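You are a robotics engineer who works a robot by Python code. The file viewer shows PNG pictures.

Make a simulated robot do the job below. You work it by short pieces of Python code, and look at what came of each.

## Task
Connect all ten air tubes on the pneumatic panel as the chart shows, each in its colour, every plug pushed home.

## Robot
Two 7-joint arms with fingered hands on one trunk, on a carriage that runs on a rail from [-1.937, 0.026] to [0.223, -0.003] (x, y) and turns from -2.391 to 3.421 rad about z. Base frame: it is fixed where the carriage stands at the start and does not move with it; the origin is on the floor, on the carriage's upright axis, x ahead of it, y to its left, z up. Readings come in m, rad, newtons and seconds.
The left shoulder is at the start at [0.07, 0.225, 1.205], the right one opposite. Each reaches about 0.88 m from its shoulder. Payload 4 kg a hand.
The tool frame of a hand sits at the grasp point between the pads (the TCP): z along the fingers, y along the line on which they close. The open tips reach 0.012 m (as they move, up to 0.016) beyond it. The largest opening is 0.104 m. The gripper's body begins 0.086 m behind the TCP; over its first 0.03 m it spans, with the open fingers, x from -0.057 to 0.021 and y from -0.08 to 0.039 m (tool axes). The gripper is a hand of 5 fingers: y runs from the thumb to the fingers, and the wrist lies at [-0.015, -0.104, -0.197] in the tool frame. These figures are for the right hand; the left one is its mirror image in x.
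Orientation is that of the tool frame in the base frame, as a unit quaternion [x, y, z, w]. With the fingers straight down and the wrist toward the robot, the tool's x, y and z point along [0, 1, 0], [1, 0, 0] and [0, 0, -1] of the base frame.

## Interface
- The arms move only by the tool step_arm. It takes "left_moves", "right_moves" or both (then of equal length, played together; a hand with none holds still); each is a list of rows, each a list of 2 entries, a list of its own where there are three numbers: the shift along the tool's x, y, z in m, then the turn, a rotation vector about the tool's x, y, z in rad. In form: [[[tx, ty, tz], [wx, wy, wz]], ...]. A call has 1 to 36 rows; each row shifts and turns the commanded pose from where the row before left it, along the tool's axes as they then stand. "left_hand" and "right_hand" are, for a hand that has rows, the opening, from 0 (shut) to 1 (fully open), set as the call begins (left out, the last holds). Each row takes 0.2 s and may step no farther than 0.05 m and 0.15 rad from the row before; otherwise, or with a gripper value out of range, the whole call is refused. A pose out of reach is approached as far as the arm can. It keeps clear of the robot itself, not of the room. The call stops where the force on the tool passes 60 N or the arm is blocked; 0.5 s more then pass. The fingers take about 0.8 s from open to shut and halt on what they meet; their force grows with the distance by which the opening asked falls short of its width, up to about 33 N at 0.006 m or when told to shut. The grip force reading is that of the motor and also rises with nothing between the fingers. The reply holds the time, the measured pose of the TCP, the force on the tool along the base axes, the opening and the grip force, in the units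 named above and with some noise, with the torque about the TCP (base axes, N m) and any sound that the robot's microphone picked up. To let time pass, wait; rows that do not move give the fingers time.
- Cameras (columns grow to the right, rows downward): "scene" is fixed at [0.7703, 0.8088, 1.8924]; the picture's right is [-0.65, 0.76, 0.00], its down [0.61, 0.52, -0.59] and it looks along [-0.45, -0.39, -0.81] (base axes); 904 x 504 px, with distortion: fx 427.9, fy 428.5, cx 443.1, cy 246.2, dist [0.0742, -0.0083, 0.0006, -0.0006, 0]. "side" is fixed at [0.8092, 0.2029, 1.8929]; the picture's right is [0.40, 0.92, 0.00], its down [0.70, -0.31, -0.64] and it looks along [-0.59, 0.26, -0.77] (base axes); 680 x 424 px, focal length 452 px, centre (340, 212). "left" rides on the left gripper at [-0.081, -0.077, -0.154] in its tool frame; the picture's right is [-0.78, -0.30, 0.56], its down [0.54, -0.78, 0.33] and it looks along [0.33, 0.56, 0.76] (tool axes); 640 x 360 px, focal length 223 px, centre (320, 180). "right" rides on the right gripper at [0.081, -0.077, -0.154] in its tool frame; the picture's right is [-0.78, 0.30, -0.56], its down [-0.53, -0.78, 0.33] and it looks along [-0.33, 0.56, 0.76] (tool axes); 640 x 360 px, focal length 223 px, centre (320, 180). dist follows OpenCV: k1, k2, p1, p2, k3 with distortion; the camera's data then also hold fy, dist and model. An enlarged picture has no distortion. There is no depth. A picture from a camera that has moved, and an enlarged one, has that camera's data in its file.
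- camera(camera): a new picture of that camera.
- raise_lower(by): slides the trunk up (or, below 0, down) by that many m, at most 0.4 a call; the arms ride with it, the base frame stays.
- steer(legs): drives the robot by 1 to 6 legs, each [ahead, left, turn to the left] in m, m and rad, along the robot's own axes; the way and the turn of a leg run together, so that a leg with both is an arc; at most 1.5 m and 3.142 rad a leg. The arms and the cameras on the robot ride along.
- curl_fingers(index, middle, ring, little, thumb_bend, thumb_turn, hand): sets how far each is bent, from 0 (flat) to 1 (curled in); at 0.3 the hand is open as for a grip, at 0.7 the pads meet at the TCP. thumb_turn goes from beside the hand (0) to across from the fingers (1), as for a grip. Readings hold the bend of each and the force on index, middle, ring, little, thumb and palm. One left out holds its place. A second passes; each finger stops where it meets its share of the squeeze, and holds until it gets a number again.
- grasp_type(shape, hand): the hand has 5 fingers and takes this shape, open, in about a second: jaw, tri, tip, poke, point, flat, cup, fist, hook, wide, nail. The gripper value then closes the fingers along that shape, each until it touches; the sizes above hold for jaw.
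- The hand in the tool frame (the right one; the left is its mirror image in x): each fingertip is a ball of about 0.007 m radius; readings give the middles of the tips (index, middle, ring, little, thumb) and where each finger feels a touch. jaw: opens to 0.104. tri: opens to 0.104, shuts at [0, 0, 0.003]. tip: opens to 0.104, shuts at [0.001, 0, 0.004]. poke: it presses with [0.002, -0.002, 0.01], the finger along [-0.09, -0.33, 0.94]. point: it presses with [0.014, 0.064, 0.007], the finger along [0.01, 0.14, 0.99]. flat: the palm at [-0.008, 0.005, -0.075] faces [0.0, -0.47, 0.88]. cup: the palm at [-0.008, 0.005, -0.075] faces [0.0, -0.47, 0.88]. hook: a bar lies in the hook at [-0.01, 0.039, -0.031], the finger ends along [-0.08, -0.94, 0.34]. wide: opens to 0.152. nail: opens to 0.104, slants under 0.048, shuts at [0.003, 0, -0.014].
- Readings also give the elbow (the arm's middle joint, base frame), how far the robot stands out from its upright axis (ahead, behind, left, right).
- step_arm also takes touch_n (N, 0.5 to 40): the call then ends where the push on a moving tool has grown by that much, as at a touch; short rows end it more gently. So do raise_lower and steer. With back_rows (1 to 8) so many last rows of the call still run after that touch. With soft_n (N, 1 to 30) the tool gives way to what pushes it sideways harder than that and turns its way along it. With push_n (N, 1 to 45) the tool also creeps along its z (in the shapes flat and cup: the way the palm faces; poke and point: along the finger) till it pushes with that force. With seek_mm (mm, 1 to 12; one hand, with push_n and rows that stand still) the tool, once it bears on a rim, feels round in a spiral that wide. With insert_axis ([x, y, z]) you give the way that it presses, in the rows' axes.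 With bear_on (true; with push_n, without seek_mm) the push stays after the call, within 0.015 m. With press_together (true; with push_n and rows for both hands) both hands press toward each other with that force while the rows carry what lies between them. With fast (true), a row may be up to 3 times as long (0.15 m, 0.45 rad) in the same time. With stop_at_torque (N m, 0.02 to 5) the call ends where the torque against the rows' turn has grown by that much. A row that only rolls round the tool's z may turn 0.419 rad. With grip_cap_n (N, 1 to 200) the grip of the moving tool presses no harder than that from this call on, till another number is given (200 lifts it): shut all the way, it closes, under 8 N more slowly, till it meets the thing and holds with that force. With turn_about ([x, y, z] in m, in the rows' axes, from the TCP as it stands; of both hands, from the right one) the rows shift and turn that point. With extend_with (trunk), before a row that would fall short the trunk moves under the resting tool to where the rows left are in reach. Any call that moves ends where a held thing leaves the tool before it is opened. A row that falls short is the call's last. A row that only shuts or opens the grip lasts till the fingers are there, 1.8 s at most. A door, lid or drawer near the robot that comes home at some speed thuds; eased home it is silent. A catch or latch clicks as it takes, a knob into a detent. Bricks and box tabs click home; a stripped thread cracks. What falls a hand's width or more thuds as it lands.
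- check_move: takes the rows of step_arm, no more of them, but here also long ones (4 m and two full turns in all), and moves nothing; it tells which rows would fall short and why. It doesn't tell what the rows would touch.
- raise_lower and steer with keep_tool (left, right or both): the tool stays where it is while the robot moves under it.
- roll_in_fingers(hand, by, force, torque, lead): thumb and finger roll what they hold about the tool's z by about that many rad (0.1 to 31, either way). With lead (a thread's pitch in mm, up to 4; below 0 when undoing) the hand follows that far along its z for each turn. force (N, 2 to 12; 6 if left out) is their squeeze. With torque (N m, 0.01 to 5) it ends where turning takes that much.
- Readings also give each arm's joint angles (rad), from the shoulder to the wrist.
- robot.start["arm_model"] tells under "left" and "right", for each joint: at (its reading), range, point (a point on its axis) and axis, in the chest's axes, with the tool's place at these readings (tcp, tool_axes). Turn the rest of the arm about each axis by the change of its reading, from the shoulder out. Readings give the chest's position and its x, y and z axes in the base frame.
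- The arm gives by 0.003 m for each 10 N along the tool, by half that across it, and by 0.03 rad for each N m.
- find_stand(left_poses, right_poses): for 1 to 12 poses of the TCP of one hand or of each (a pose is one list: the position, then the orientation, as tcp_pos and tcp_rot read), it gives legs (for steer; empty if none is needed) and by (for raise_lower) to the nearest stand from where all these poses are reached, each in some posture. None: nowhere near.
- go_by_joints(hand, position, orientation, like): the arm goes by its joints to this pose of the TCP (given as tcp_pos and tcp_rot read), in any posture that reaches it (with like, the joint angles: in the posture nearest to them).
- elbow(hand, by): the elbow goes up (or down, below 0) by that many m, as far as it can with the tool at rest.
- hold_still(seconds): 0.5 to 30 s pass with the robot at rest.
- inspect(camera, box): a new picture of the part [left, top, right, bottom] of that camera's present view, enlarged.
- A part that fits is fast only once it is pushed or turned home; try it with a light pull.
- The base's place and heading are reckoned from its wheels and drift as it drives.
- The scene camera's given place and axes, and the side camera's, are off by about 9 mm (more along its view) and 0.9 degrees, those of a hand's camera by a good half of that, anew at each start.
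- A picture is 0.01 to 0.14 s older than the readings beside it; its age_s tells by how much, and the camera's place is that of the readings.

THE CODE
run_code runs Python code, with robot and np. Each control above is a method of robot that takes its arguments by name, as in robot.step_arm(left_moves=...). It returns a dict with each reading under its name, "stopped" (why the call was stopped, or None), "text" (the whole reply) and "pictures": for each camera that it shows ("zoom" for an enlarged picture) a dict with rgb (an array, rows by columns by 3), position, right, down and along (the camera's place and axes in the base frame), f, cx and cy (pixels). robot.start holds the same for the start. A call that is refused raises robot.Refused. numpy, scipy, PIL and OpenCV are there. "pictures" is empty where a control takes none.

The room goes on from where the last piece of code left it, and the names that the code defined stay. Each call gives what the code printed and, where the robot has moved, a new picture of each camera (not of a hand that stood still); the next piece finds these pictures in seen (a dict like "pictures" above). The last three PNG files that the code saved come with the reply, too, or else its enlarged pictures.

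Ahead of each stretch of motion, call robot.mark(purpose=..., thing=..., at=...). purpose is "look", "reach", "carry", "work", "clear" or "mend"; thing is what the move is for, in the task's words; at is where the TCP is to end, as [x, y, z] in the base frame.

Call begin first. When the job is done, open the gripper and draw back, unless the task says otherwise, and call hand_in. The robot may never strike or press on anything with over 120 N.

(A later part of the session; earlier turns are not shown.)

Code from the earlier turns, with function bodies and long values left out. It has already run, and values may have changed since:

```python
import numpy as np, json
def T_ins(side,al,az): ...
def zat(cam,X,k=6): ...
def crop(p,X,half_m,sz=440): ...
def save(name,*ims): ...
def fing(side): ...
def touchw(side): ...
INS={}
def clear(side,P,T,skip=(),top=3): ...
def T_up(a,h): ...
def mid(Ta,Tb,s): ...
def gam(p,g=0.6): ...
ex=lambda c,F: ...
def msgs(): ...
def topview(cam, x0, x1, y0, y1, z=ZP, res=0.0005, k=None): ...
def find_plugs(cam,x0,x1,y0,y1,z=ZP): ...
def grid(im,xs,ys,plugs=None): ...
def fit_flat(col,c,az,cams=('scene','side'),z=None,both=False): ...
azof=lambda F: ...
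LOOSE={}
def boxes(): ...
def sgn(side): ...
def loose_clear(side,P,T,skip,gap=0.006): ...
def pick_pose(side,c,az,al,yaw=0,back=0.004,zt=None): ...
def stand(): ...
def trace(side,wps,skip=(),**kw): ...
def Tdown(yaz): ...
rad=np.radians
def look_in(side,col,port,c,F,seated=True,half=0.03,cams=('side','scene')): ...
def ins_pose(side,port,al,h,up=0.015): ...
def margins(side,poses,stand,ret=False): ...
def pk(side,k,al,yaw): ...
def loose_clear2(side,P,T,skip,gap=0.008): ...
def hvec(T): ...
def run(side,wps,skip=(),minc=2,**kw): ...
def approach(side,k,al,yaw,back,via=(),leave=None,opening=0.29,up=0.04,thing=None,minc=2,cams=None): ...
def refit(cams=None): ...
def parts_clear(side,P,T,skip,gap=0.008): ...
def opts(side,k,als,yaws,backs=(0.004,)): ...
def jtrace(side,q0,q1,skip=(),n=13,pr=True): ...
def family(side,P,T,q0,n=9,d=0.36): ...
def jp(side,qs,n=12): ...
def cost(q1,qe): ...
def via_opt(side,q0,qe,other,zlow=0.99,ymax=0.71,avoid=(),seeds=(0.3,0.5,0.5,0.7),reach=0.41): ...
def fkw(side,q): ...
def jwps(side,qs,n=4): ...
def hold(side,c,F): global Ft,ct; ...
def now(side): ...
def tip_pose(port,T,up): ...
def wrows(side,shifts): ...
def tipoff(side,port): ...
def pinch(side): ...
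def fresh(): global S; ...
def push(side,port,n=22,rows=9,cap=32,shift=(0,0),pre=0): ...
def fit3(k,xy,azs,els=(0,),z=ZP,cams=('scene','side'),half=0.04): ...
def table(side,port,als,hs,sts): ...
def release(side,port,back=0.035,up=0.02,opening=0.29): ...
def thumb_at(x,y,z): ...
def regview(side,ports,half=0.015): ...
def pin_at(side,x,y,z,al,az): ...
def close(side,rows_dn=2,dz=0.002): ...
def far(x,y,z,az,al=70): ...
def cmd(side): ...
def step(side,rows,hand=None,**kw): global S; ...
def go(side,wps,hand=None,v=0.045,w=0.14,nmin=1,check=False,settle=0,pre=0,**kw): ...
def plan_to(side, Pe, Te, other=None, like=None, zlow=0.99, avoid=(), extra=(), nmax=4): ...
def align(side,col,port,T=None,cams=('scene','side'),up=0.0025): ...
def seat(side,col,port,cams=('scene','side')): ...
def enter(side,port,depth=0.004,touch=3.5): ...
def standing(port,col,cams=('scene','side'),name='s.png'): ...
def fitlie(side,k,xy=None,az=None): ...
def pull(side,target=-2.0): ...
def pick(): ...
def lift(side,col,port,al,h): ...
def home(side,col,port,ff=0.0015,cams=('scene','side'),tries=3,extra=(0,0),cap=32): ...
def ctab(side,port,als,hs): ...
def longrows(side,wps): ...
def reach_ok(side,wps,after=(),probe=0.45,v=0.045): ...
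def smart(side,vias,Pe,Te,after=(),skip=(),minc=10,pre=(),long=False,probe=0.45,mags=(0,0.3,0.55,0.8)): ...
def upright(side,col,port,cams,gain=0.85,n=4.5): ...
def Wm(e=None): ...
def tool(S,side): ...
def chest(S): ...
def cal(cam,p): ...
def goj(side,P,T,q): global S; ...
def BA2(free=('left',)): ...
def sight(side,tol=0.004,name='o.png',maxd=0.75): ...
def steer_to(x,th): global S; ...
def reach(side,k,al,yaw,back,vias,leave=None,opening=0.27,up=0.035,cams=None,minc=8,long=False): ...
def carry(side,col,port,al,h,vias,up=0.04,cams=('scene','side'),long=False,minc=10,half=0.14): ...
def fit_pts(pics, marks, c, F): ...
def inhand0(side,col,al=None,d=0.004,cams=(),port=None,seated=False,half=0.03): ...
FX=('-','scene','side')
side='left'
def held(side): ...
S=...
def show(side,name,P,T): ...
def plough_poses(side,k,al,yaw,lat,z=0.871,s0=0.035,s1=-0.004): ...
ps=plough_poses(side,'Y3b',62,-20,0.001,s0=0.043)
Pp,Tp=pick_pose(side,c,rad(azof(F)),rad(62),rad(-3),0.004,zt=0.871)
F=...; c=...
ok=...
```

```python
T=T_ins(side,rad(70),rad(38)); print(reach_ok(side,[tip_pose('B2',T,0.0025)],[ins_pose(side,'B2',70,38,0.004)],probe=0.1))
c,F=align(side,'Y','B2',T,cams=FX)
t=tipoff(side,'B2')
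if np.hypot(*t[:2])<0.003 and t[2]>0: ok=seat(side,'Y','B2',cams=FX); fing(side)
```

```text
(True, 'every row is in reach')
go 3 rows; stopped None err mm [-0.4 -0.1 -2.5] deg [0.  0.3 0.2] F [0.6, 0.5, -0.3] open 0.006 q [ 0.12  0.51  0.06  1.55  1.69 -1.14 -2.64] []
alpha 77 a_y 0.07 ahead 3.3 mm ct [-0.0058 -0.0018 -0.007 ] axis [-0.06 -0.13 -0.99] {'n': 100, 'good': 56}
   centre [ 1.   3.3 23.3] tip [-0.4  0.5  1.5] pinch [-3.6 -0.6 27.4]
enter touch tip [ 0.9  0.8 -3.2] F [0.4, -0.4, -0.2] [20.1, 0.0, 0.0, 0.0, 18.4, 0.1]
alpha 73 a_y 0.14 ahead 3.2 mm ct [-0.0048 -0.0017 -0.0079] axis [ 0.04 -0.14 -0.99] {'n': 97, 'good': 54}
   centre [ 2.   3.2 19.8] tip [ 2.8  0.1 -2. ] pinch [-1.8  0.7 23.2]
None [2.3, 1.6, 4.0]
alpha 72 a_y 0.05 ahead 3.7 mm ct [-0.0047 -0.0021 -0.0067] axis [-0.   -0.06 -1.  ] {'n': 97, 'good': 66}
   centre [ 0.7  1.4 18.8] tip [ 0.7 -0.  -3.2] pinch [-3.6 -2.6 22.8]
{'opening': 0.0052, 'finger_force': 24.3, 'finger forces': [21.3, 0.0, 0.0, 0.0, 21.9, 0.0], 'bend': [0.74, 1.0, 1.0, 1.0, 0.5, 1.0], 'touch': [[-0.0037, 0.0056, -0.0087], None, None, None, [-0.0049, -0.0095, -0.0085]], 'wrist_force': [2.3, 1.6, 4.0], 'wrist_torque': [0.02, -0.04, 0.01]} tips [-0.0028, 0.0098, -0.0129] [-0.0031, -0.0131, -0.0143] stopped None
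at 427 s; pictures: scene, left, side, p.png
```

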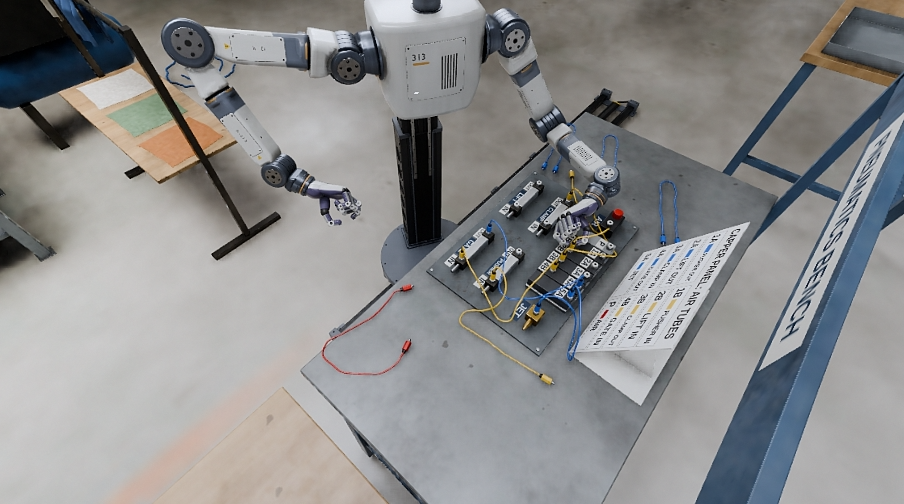

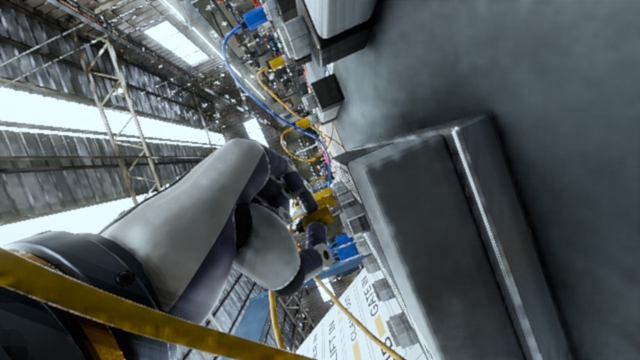

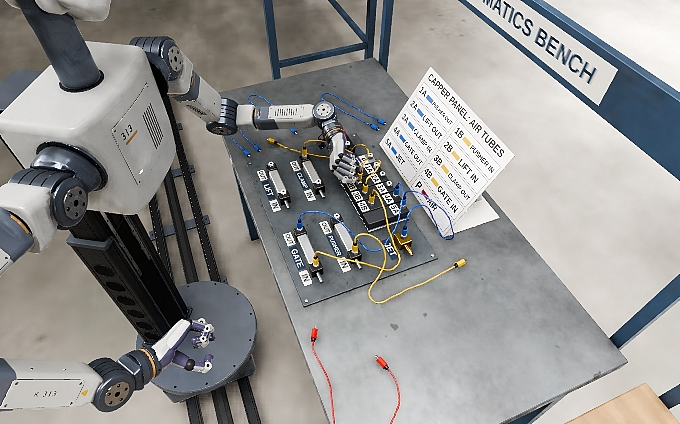

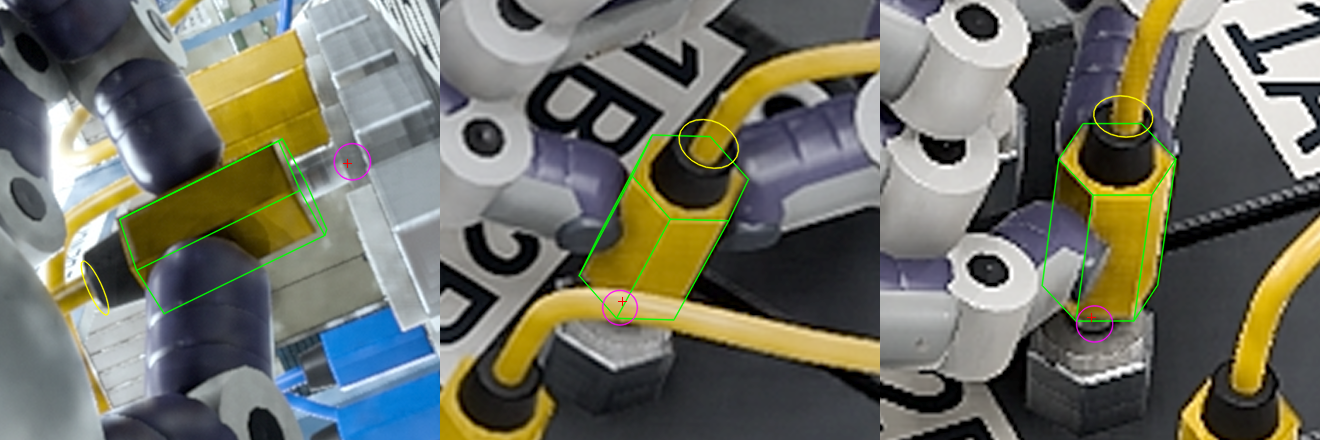

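```python
sn=home(side,'Y','B2',cams=FX,tries=2,ff=0.001,extra=(0,-0.0006)); fing(side)
if sn: pull(side); c,F=inhand0(side,'Y',cams=FX,port='B2',seated=True)
pl,im,xs,ys=find_plugs('side',-0.55,-0.10,0.32,0.75); print(pl)
im2,_,_=topview('scene',-0.55,-0.10,0.32,0.75)
save('t.png',grid(im,xs,ys,LOOSE),grid(im2,xs,ys))
```

```text
push None [-1.5, 0.3, 21.1] [32.8, 0.0, 0.0, 0.1, 32.3, 0.0] 0.0053 pinch off [-3.3 -4.  16.1] ['heard: snap']
alpha 72 a_y -0.01 ahead 3.4 mm ct [-0.0026 -0.0019 -0.0076] axis [-0.03 -0.01 -1.  ] {'n': 94, 'good': 74}
   centre [ 0.9  0.3 12.5] tip [ 0.3  0.1 -9.5] pinch [-3.3 -4.  16.1]
{'opening': 0.0053, 'finger_force': 31.9, 'finger forces': [32.8, 0.0, 0.0, 0.1, 32.3, 0.0], 'bend': [0.74, 1.0, 1.0, 1.0, 0.5, 1.0], 'touch': [[-0.0022, 0.0048, -0.0079], None, None, None, [-0.0031, -0.0078, -0.0095]], 'wrist_force': [-1.5, 0.3, 21.1], 'wrist_torque': [-0.1, 0.16, 0.01]} tips [-0.0028, 0.0098, -0.0129] [0.0004, -0.0122, -0.0158] stopped None
pull [-1.5  0.3 21.1] [2.6 0.3 6. ] [1.2, 2.0, -0.8] k 1718 pinch rose -2.4
alpha 73 a_y -0.07 ahead 0.9 mm ct [-0.0046 -0.0028 -0.0068] axis [-0.08  0.02 -1.  ] {'n': 99, 'good': 75}
   centre [ 1.5 -0.1 12.6] tip [-0.3  0.4 -9.3] pinch [-2.3 -4.9 13.7]
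[('B', array([-0.3694,  0.5378,  0.865 ]), 784), ('B', array([-0.3402,  0.3972,  0.865 ]), 1892), ('B', array([-0.172 ,  0.3764,  0.865 ]), 1170), ('B', array([-0.109 ,  0.3748,  0.865 ]), 1413), ('B', array([-0.3299,  0.3587,  0.865 ]), 1866), ('Y', array([-0.2556,  0.536 ,  0.865 ]), 2173), ('Y', array([-0.3526,  0.4528,  0.865 ]), 2279)]
at 431 s; pictures: scene, left, side, p.png, t.png
```

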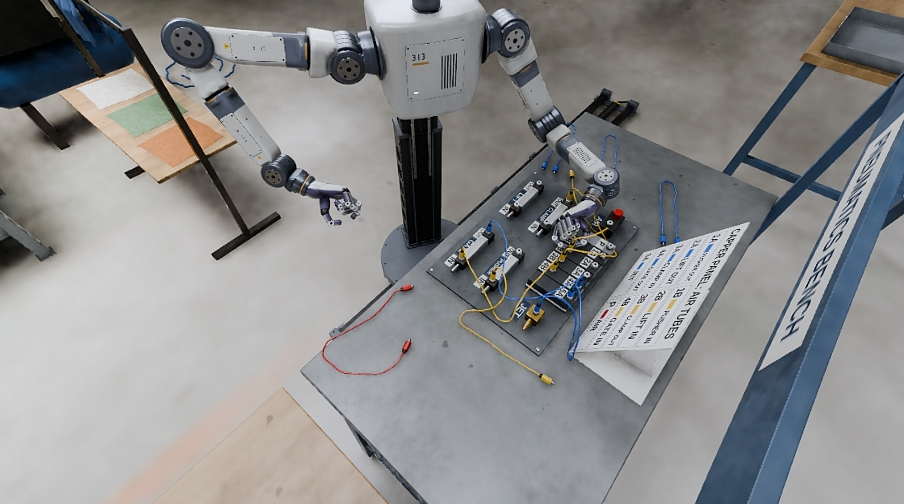

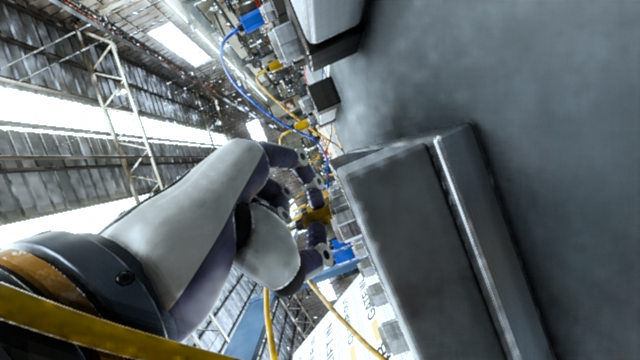

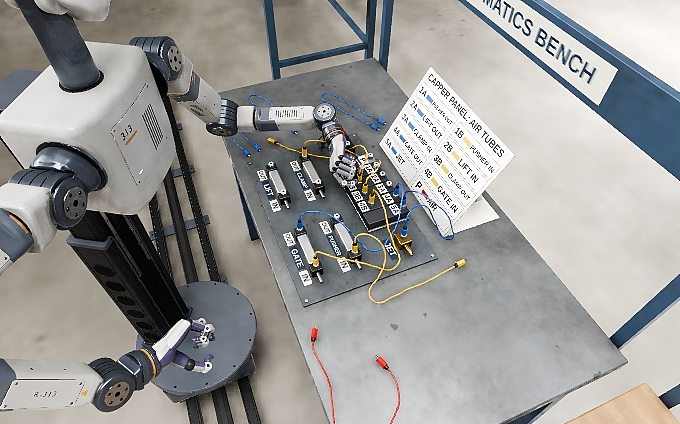

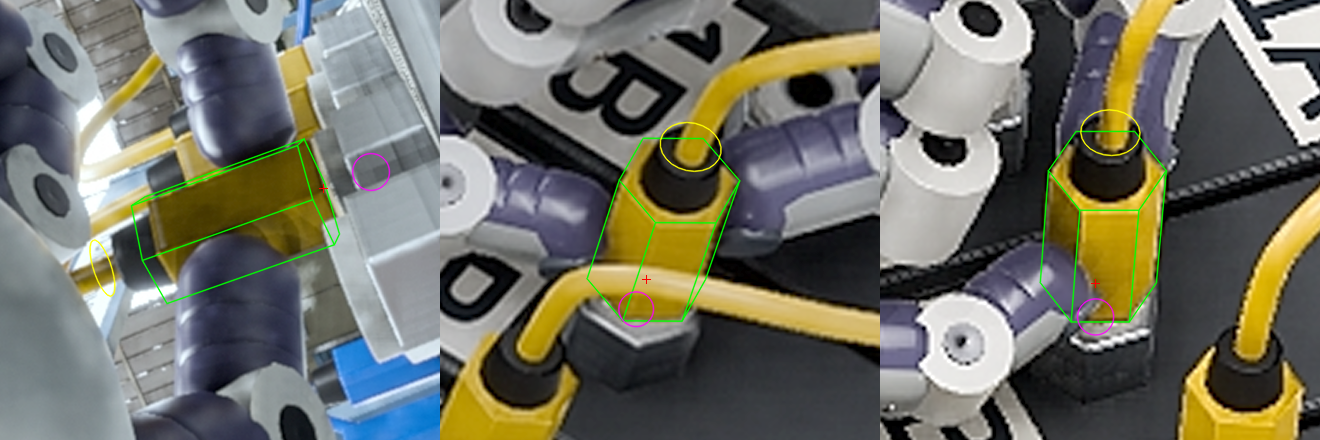

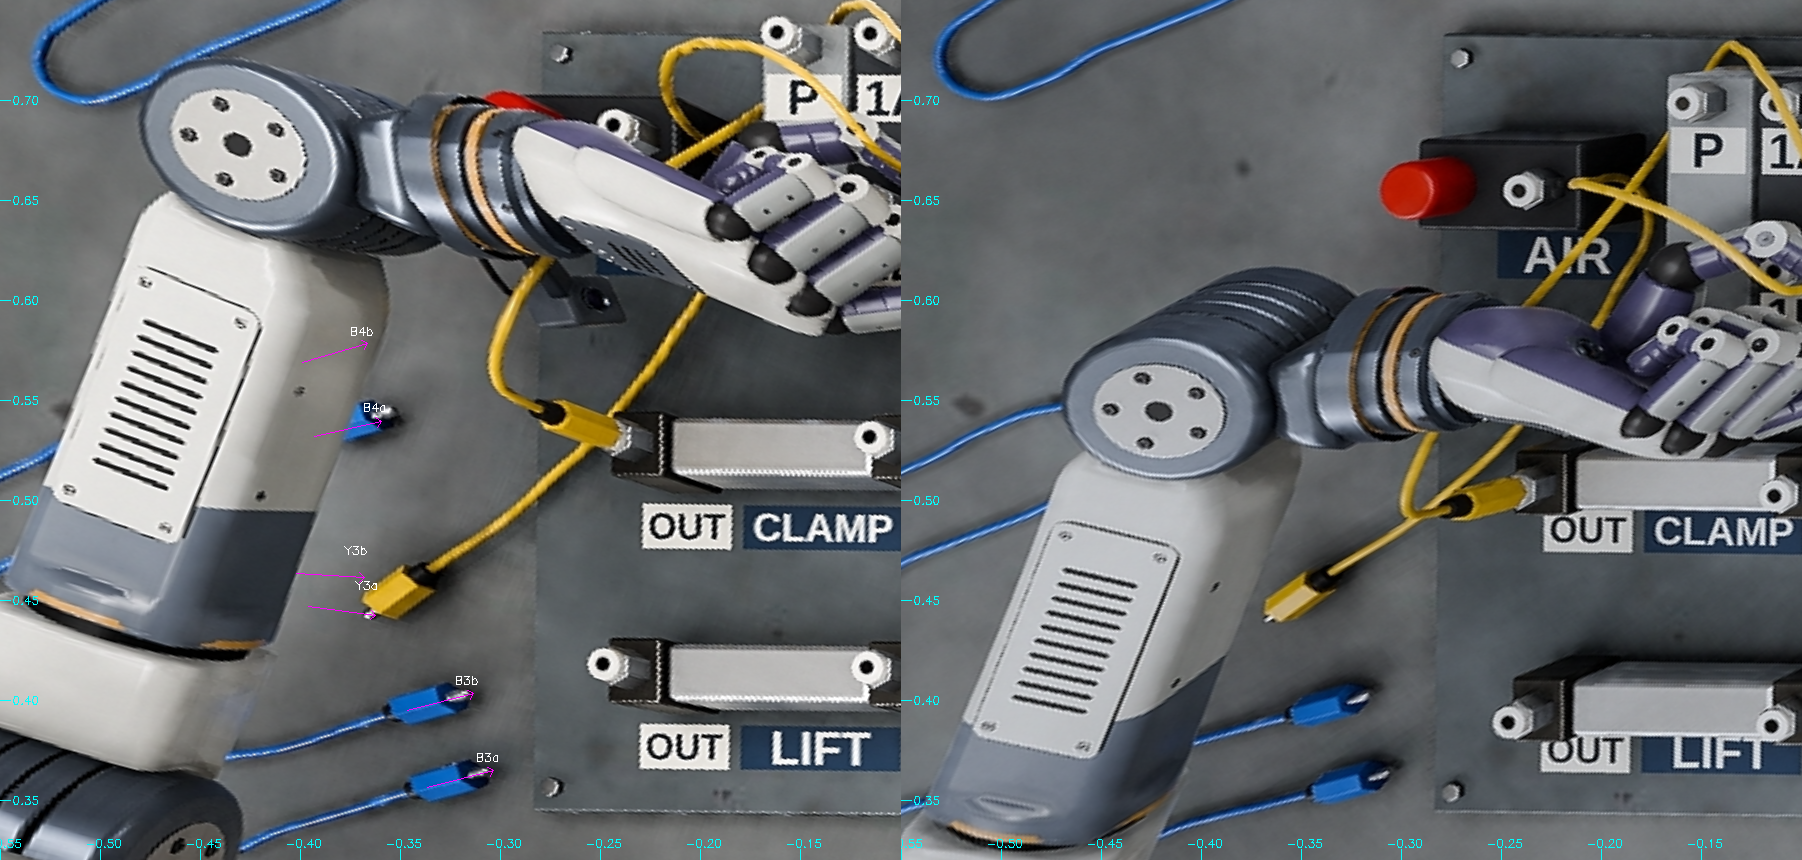

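```python
INS['B2']='Y'; LOOSE.pop('Y3b',None)
ims=fit3('Y3a',(-0.3526,0.4528),[210,220]); save('p.png',*ims)
opts(side,'Y3a',(60,68),(-15,0,15))
print([clear(side,*pk(side,'Y3a',62,y),top=3) for y in (-15,0,15)])
ctab(side,'LI',(62,67,72),(-20,0,10,20,30,40,50,60,70,80,100))
for al,h in ((70,60),(70,75),(70,0),(70,-15)):
    print(h,parts_clear(side,*ins_pose(side,'LI',al,h),['Y3a']))
```

```text
Y3a [-0.3479  0.4536  0.8672] az 217 el 1 {'n': 118, 'good': 68}
60 0.004 [(-15, {'idx/B3b': 1}), (0, {}), (15, {})]
68 0.004 [(-15, {'idx/B3b': 1}), (0, {}), (15, {})]
[[(-5, 'lit', 'plate'), (1, 'thumb', 'table'), (2, 'idx', 'table')], [(-2, 'lit', 'plate'), (1, 'thumb', 'table'), (2, 'idx', 'table')], [(1, 'thumb', 'table'), (2, 'idx', 'table'), (2, 'ring', 'table')]]
left LI 62 -20:-3c/CO* 0:18 10:18 20:18 30:18 40:18 50:18 60:18 70:18 80:18 100:18
left LI 67 -20:-7c/cyl 0:12 10:18 20:18 30:18 40:18 50:18 60:18 70:18 80:18 100:18
left LI 72 -20:-12c/cyl 0:2w/CO* 10:5c/pla 20:5c/pla 30:5c/pla 40:5c/pla 50:8 60:17 70:18 80:18 100:18
60 {}
75 {}
0 {}
-15 {}
at 431 s; pictures: p.png
```

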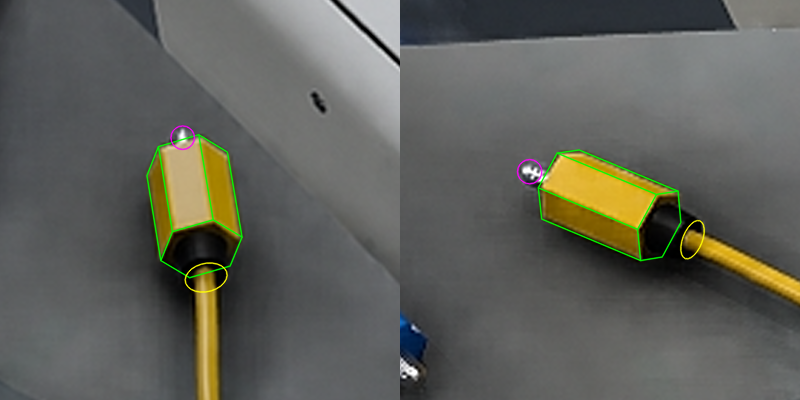

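```python
ok=reach(side,'Y3a',66,8,0.004,[((-0.085,0.612,0.985),0.03),((-0.16,0.57,1.06),0.3),((-0.30,0.48,1.02),0.85)],leave=('B2',0.022,0.014),opening=0.27,cams=('left',))
print(ok,S['left_elbow'])
ims=standing('B2','Y',name=None)+standing('CO','Y',name=None); save('s.png',*ims)
```

```text
path: turn 1.65 bulge 0.00 at 0, clearance 22
go 19 rows; stopped None err mm [ 0.9 -3.5  1.7] deg [-0.1  0.4  0.4] F [0.2, -1.0, 0.6] open 0.0283 q [-0.24  1.24 -0.14  1.64  1.8  -1.69 -1.6 ] []
left [ 0.0007 -0.0009 -0.0038 -0.0028  0.0008 -0.0023] sd [0.0005 0.0006 0.0007 0.0011 0.0011 0.0013] W {2: array([-0.0015, -0.0001,  0.0002, -0.0018])} sd [0.001  0.0007 0.0009 0.0018] rms 0.2
Y3a [-0.3481  0.4533  0.8674] moved [-0.2 -0.3  0.2] az 215 el 3 {'n': 51, 'good': 42}
True [-0.527, 0.3479, 1.1811]
B2 centre [ 0.8  0.7 12.5] [-0.02 -0.03 -1.  ] {'n': 115, 'good': 79}
CO centre [ 0.5  0.7 12.3] [-0.01 -0.04 -1.  ] {'n': 115, 'good': 51}
at 437 s; pictures: scene, left, side, p.png, s.png
```

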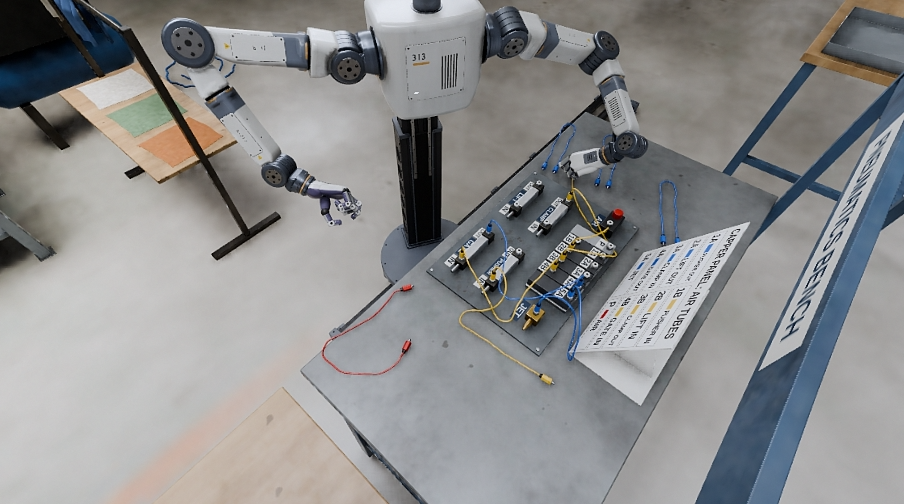

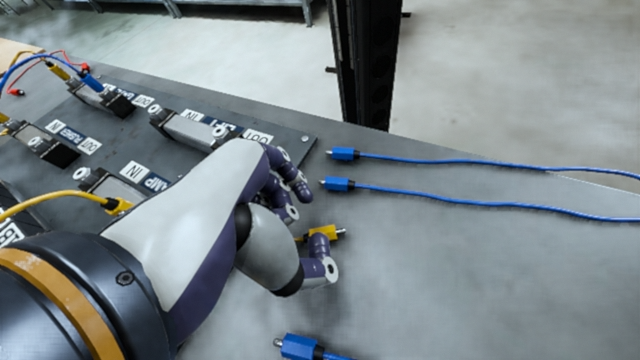

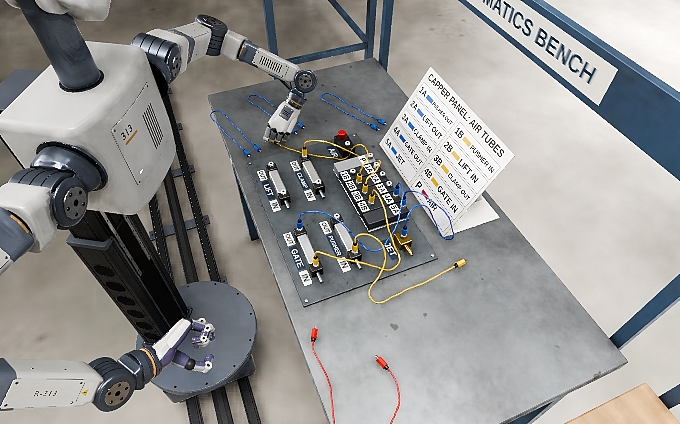

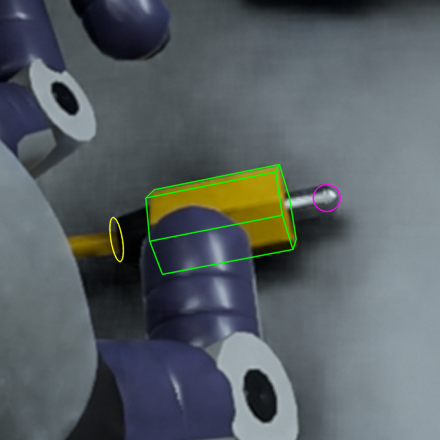

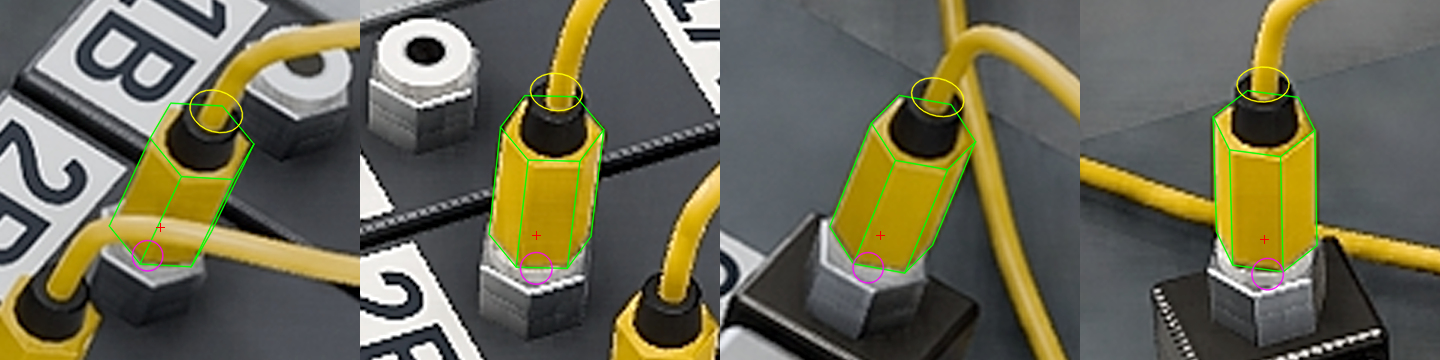

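```python
print(pick())
if held(side):
    print(lift(side,'Y','LI',70,35)); c,F=inhand0(side,'Y',al=68)
for h in (20,35,50,60):
    Pe,Te=ins_pose(side,'LI',70,h,0.04); P,T=cmd(side)
    w=[(np.array(p),mid(T,Te,s)) for p,s in [((-0.33,0.44,1.02),0.1),((-0.25,0.38,1.12),0.25),((-0.10,0.35,1.09),0.55),((-0.065,0.39,1.0),0.9)]]+[(Pe,Te)]
    print(h,[reach_ok(side,w,[ins_pose(side,'LI',70,h,0.004)],probe=p)[1][:150] for p in (0,0.15)])
```

```text
go 4 rows; stopped None err mm [-0.3  0.9 -2.5] deg [-0.1  0.1 -0.1] F [0.3, 0.2, 0.4] open 0.0283 q [-0.13  1.15 -0.24  1.54  1.7  -1.72 -1.68] []
P [-0.3467  0.4556  0.8538] tips [-0.3292  0.4422  0.8678 -0.359   0.4739  0.8684] touch [None, None, None, None, [-0.3595, 0.4767, 0.8594]]
[0.1, 1.2, 3.0]
{'opening': 0.0095, 'finger_force': 4.6, 'finger forces': [7.7, 0.1, 0.0, 0.1, 5.4, 0.0], 'bend': [0.74, 0.99, 1.0, 1.0, 0.5, 1.0], 'touch': [[-0.0009, 0.0086, -0.0109], None, None, None, [-0.004, -0.008, -0.0163]], 'wrist_force': [-0.7, -0.8, 2.4], 'wrist_torque': [-0.01, -0.07, -0.05]} tips [-0.003, 0.011, -0.0142] [-0.0027, -0.014, -0.0147] stopped None
P [-0.3468  0.4547  0.8533] tips [-0.3371  0.4486  0.8675 -0.3536  0.4674  0.8678] touch [[-0.3383, 0.4508, 0.8636], None, None, None, [-0.35, 0.4626, 0.8698]]
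True
{'opening': 0.0075, 'finger_force': 4.7, 'finger forces': [6.2, 0.0, 0.0, 0.0, 6.3, 0.0], 'bend': [0.74, 1.0, 1.0, 1.0, 0.5, 1.0], 'touch': [[-0.0022, 0.0063, -0.0126], None, None, None, [-0.0039, -0.0069, -0.0162]], 'wrist_force': [0.0, 0.1, 0.2], 'wrist_torque': [0.02, 0.0, -0.01]} tips [-0.0027, 0.0109, -0.0131] [-0.0027, -0.014, -0.0147] stopped None
True
alpha 65 a_y -0.14 ahead 4.3 mm ct [-0.0068 -0.002  -0.0126] axis [-0.82 -0.57 -0.01] {'n': 60, 'good': 53}
20 ['left hand would fall short: row 11, 12 (row 11: joint 4 at its end (1 is at the shoulder); short by 0.012 m and 0.035 rad; another posture of the arm ', 'left hand would fall short: row 11, 12, 13 (row 11: joint 4 at its end (1 is at the shoulder); short by 0.012 m and 0.035 rad; another posture of the ']
35 ['left hand would fall short: row 10, 11, 12, 13, 14 (row 10: joint 4 at its end (1 is at the shoulder); short by 0.024 m and 0.07 rad; another posture ', 'left hand would fall short: row 10, 11, 12, 13, 14, 15, 16, 17 (row 10: joint 4 at its end (1 is at the shoulder); short by 0.024 m and 0.07 rad; anot']
50 ['left hand would fall short: row 9, 10, 11, 12, 13, 14, 15, 16, 17, 18, 19 (row 9: joint 4 at its end (1 is at the shoulder); short by 0.006 m and 0.01', 'left hand would fall short: row 9, 10, 11, 12, 13, 14, 15, 16, 17, 18, 19, 20, 21 (row 9: joint 4 at its end (1 is at the shoulder); short by 0.006 m ']
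60 ['left hand would fall short: row 9, 10, 11, 12, 13, 14, 15, 16, 17, 18, 19 (row 9: joint 4 at its end (1 is at the shoulder); short by 0.019 m and 0.05', 'left hand would fall short: row 9, 10, 11, 12, 13, 14, 15, 16, 17, 18, 19, 20, 21 (row 9: joint 4 at its end (1 is at the shoulder); short by 0.019 m ']
at 443 s; pictures: scene, left, side, p.png
```

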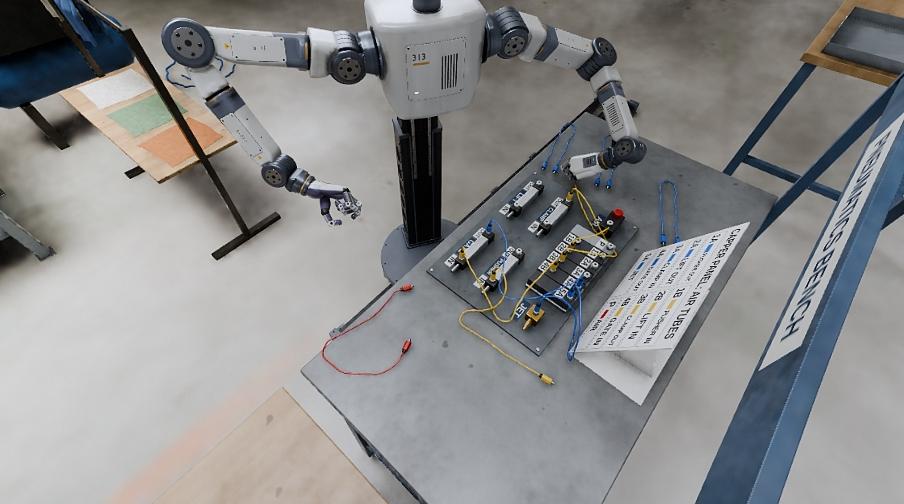

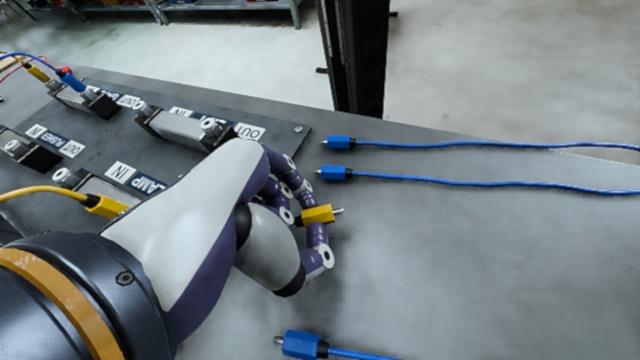

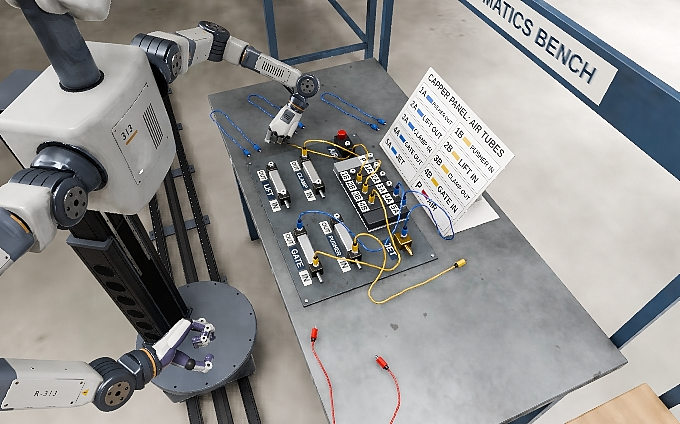

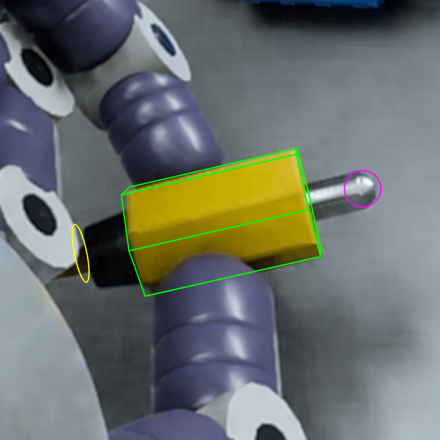

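```python
done=False
for h in (22,15):
  for v3 in (((-0.10,0.36,1.08),0.35),((-0.10,0.375,1.07),0.4)):
    Pe,Te=ins_pose(side,'LI',67,h,0.04); P,T=cmd(side)
    w=[(np.array(p),mid(T,Te,s)) for p,s in [((-0.34,0.44,1.02),0.05),((-0.26,0.37,1.14),0.15),v3,((-0.06,0.395,1.0),0.8)]]+[(Pe,Te)]
    r=reach_ok(side,w,[ins_pose(side,'LI',69,h,0.004)],probe=0.1); print(h,v3,r[1][:170])
    if r[0]: done=True; break
  if done: break
if done: print(trace(side,w,('LI',)),[clear(side,*ins_pose(side,'LI',a,h,0.015),skip=('LI',),top=2) for a in (67,69,71)],parts_clear(side,*ins_pose(side,'LI',70,h),['Y3a']))
```

```text
22 ((-0.1, 0.36, 1.08), 0.35) every row is in reach
44:ring/plate 83:palm/CO* 103:lit/CO* 126:lit/CO* 156:lit/CO* 192:lit/CO* 226:lit/CO* 242:idx/LO 234:thumb/LO 219:thumb/LO 205:thumb/LO 194:thumb/cylL 179:thumb/cylL 165:thumb/cylL 152:thumb/cylL 138:thumb/cylL 123:thumb/cylL 108:thumb/cylL 91:thumb/cylL 71:thumb/cylL 46:cam/LO 37:cam/cylL
37 [[(16, 'thumb', 'cylL'), (17, 'idx', 'cylL')], [(12, 'cam', 'plate'), (16, 'thumb', 'cylL')], [(6, 'cam', 'plate'), (16, 'thumb', 'cylL')]] {}
at 443 s; pictures: scene, side
```

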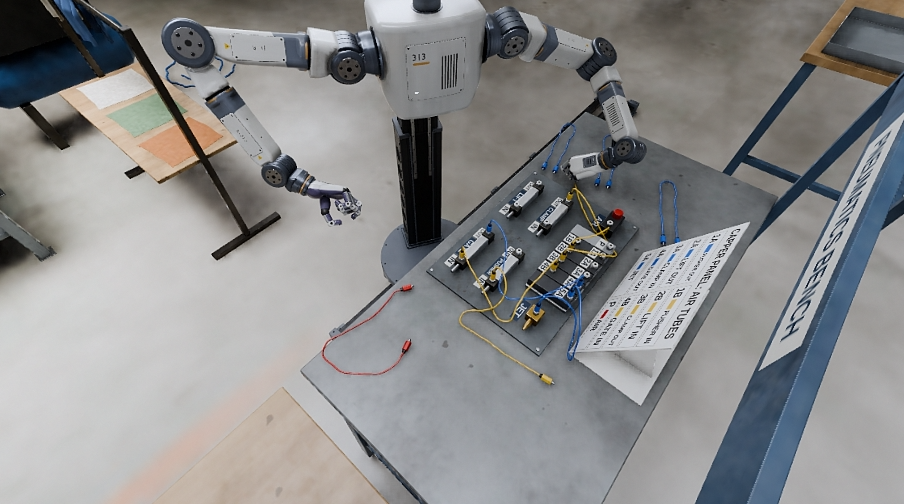

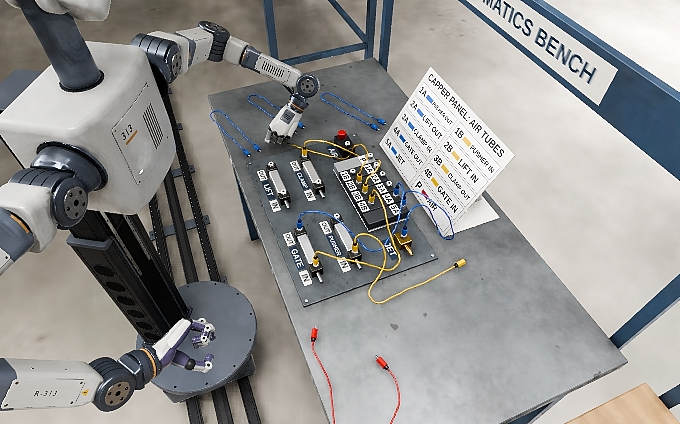

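```python
go(side,w[:2]+[((w[1][0]+w[2][0])/2,mid(w[1][1],w[2][1],0.5))],hand=0,grip_cap_n=24); fing(side)
X=np.array([-0.12,0.55,0.97]); save('t.png',*[crop(zat(k,X,2.2),X,0.25,700) for k in('scene','side')])
```

```text
go 11 rows; stopped None err mm [-0.9  0.3  1.3] deg [-0.1 -0.1 -0.2] F [0.3, -0.2, -0.9] open 0.0064 q [-0.7   1.48  0.75  2.37  2.22 -1.4  -1.2 ] []
{'opening': 0.0064, 'finger_force': 11.2, 'finger forces': [19.8, 0.2, 0.0, 0.0, 20.0, 0.1], 'bend': [0.75, 1.0, 1.0, 1.0, 0.5, 1.0], 'touch': [[-0.0027, 0.0061, -0.0125], None, None, None, [-0.0042, -0.0081, -0.0135]], 'wrist_force': [0.3, -0.2, -0.9], 'wrist_torque': [-0.04, 0.03, -0.02]} tips [-0.0042, 0.0104, -0.0129] [-0.003, -0.0128, -0.016] stopped None
at 446 s; pictures: scene, left, side, t.png
```

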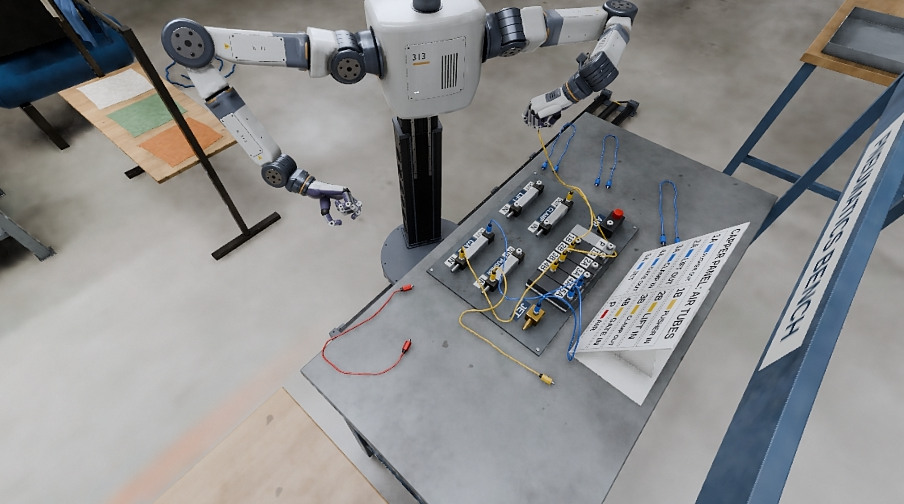

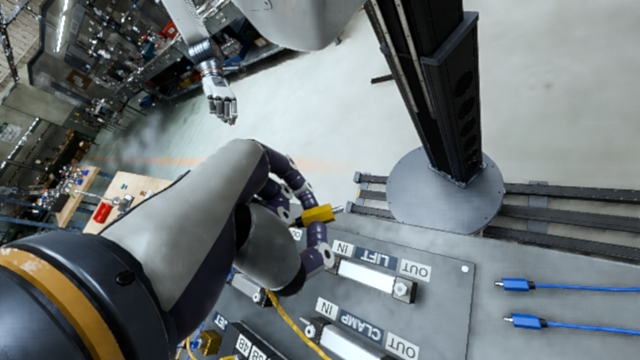

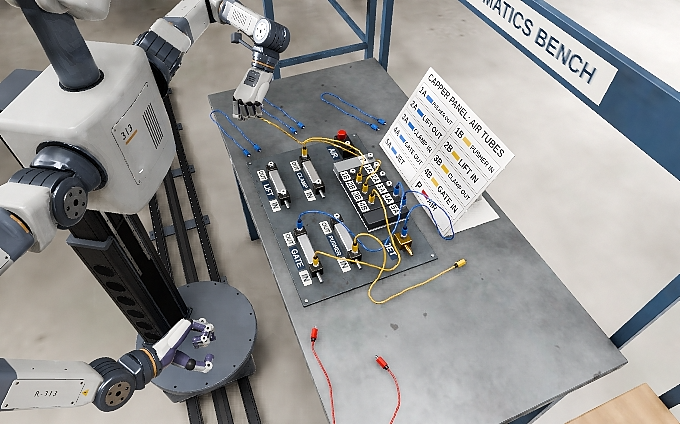

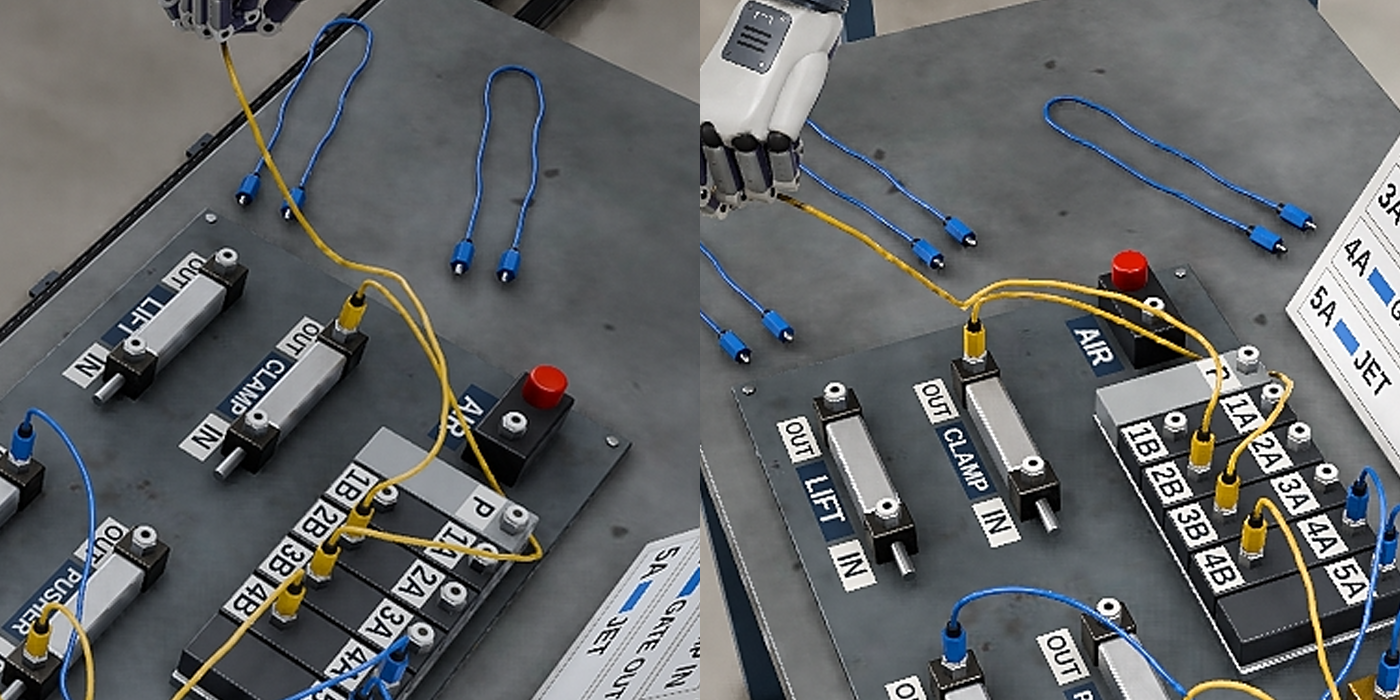

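```python
X=np.array([-0.17,0.53,0.97]); pa,pb=[crop(zat(k,X,4),X,0.13,800) for k in('scene','side')]; save('t.png',pa,pb)
import skimage
```

```text
Traceback (most recent call last):
  File "code222", line 2, in <module>
    import skimage
ModuleNotFoundError: No module named 'skimage'
at 447 s; pictures: t.png
```

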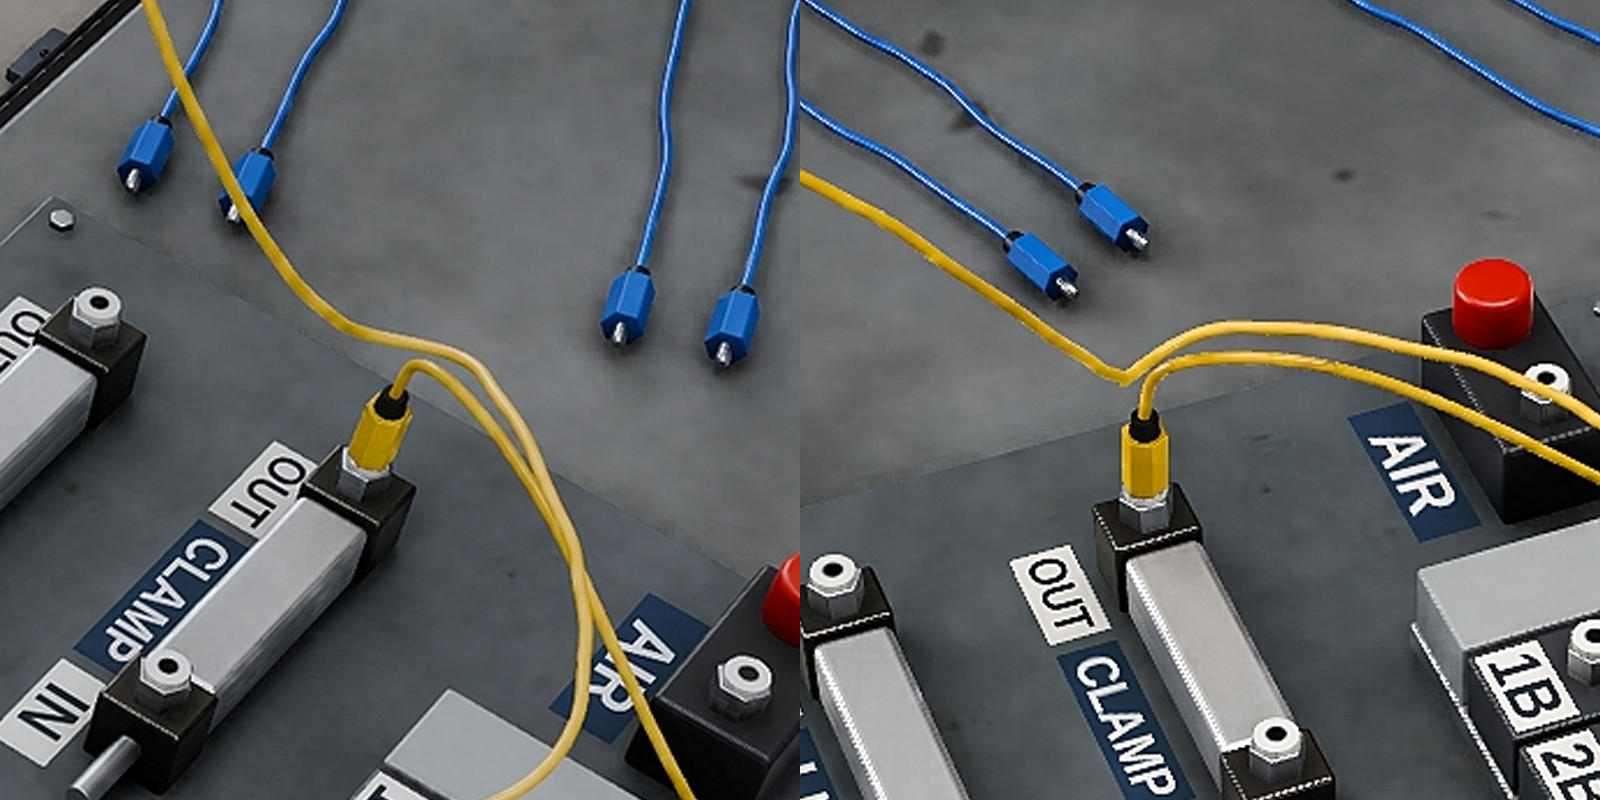

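```python
def ray_(p,uv):
    d=p['along']+p['right']*(uv[0]-p['cx'])/p['f']+p['down']*(uv[1]-p['cy'])/p.get('fy',p['f']); return d/np.linalg.norm(d)
def tri_line(pa,A,pb,B):
    B=np.array(B,float); Bs=np.concatenate([np.linspace(a,b,40) for a,b in zip(B[:-1],B[1:])]); Db=np.array([ray_(pb,u) for u in Bs]); o=pb['position']-pa['position']
    for u in A:
        d=ray_(pa,u); n=np.cross(d,Db); n/=np.linalg.norm(n,axis=1)[:,None]; e=n@o; ii=np.nonzero(e[:-1]*e[1:]<=0)[0]; out=[]
        for i in ii:
            t=np.linalg.lstsq(np.c_[d,-Db[i]],o,rcond=None)[0]; out.append(np.round(pa['position']+d*t[0],3))
        print(u,out)
tri_line(pa,[(180,90),(240,200),(290,275),(345,325),(410,342),(470,362),(520,430),(570,540),(585,660),(555,755)],pb,[(0,178),(100,232),(200,300),(290,365),(325,380),(360,350),(420,328),(500,328),(580,345),(670,358),(740,385),(800,420)])
tri_line(pa,[(420,365),(480,412),(540,500),(620,650),(680,780)],pb,[(345,410),(352,378),(390,358),(470,358),(560,380),(680,425),(800,475)])
```

```text
(180, 90) [array([-0.128,  0.446,  1.082])]
(240, 200) [array([-0.137,  0.471,  1.044])]
(290, 275) [array([-0.15 ,  0.489,  1.014])]
(345, 325) [array([-0.17 ,  0.505,  0.987]), array([-0.168,  0.505,  0.989]), array([-0.093,  0.53 ,  1.062])]
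(410, 342) [array([-0.215,  0.513,  0.951]), array([-0.19 ,  0.521,  0.975]), array([-0.143,  0.535,  1.02 ])]
(470, 362) [array([-0.258,  0.522,  0.915])]
(520, 430) [array([-0.164,  0.571,  0.989])]
(570, 540) [array([-0.125,  0.608,  0.997])]
(585, 660) [array([-0.088,  0.634,  0.993])]
(555, 755) []
(420, 365) [array([-0.189,  0.527,  0.97 ]), array([-0.172,  0.532,  0.986])]
(480, 412) [array([-0.243,  0.536,  0.911]), array([-0.182,  0.553,  0.971])]
(540, 500) [array([-0.171,  0.584,  0.96 ])]
(620, 650) [array([-0.158,  0.629,  0.932])]
(680, 780) []
at 447 s; pictures: none, as the robot has not moved
```

```python
P,T=cmd(side)
w=[(np.array([-0.09,0.355,1.10]),mid(T,Te,0.12)),(np.array([-0.02,0.37,1.05]),mid(T,Te,0.45)),(np.array([-0.05,0.40,0.985]),mid(T,Te,0.9)),(Pe,Te)]
r=reach_ok(side,w,[ins_pose(side,'LI',69,22,0.004)],probe=0.1); print(r)
if r[0]:
    run(side,w,skip=('LI',),settle=1); fing(side)
    X=np.array([-0.12,0.52,0.95]); save('t.png',*[crop(zat(k,X,2.5),X,0.2,700) for k in('scene','side')])
    c,F=inhand0(side,'Y',cams=FX,port='LI')
```

```text
(True, 'every row is in reach')
207:thumb/LO 208:thumb/cylL 199:thumb/cylL 179:idx/GO* 150:idx/GO* 135:idx/GO* 127:thumb/cylL 111:thumb/cylL 87:cam/LO 49:cam/LO 37:cam/cylL
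go 12 rows; stopped None err mm [-0.7  1.  -0.9] deg [ 0.3 -0.2  0.2] F [-0.4, -0.7, -0.3] open 0.0064 q [-0.47  0.7   0.09  2.09  1.87 -1.06 -2.72] []
{'opening': 0.0064, 'finger_force': 10.9, 'finger forces': [10.3, 0.0, 0.0, 0.0, 10.4, 0.0], 'bend': [0.74, 1.0, 1.0, 1.0, 0.5, 1.0], 'touch': [[-0.0041, 0.0057, -0.0129], None, None, None, [-0.004, -0.0075, -0.0149]], 'wrist_force': [-0.4, -0.7, -0.3], 'wrist_torque': [0.0, 0.01, 0.03]} tips [-0.0042, 0.0104, -0.0129] [-0.0047, -0.0128, -0.0154] stopped None
alpha 71 a_y 0.07 ahead 3.9 mm ct [-0.0076 -0.0015 -0.0112] axis [-0.04 -0.09 -1.  ] {'n': 111, 'good': 78}
   centre [-0.2  2.2 33.2] tip [-1.   0.3 11.3] pinch [-1.5  1.4 37.2]
at 451 s; pictures: scene, left, side, t.png, p.png
```

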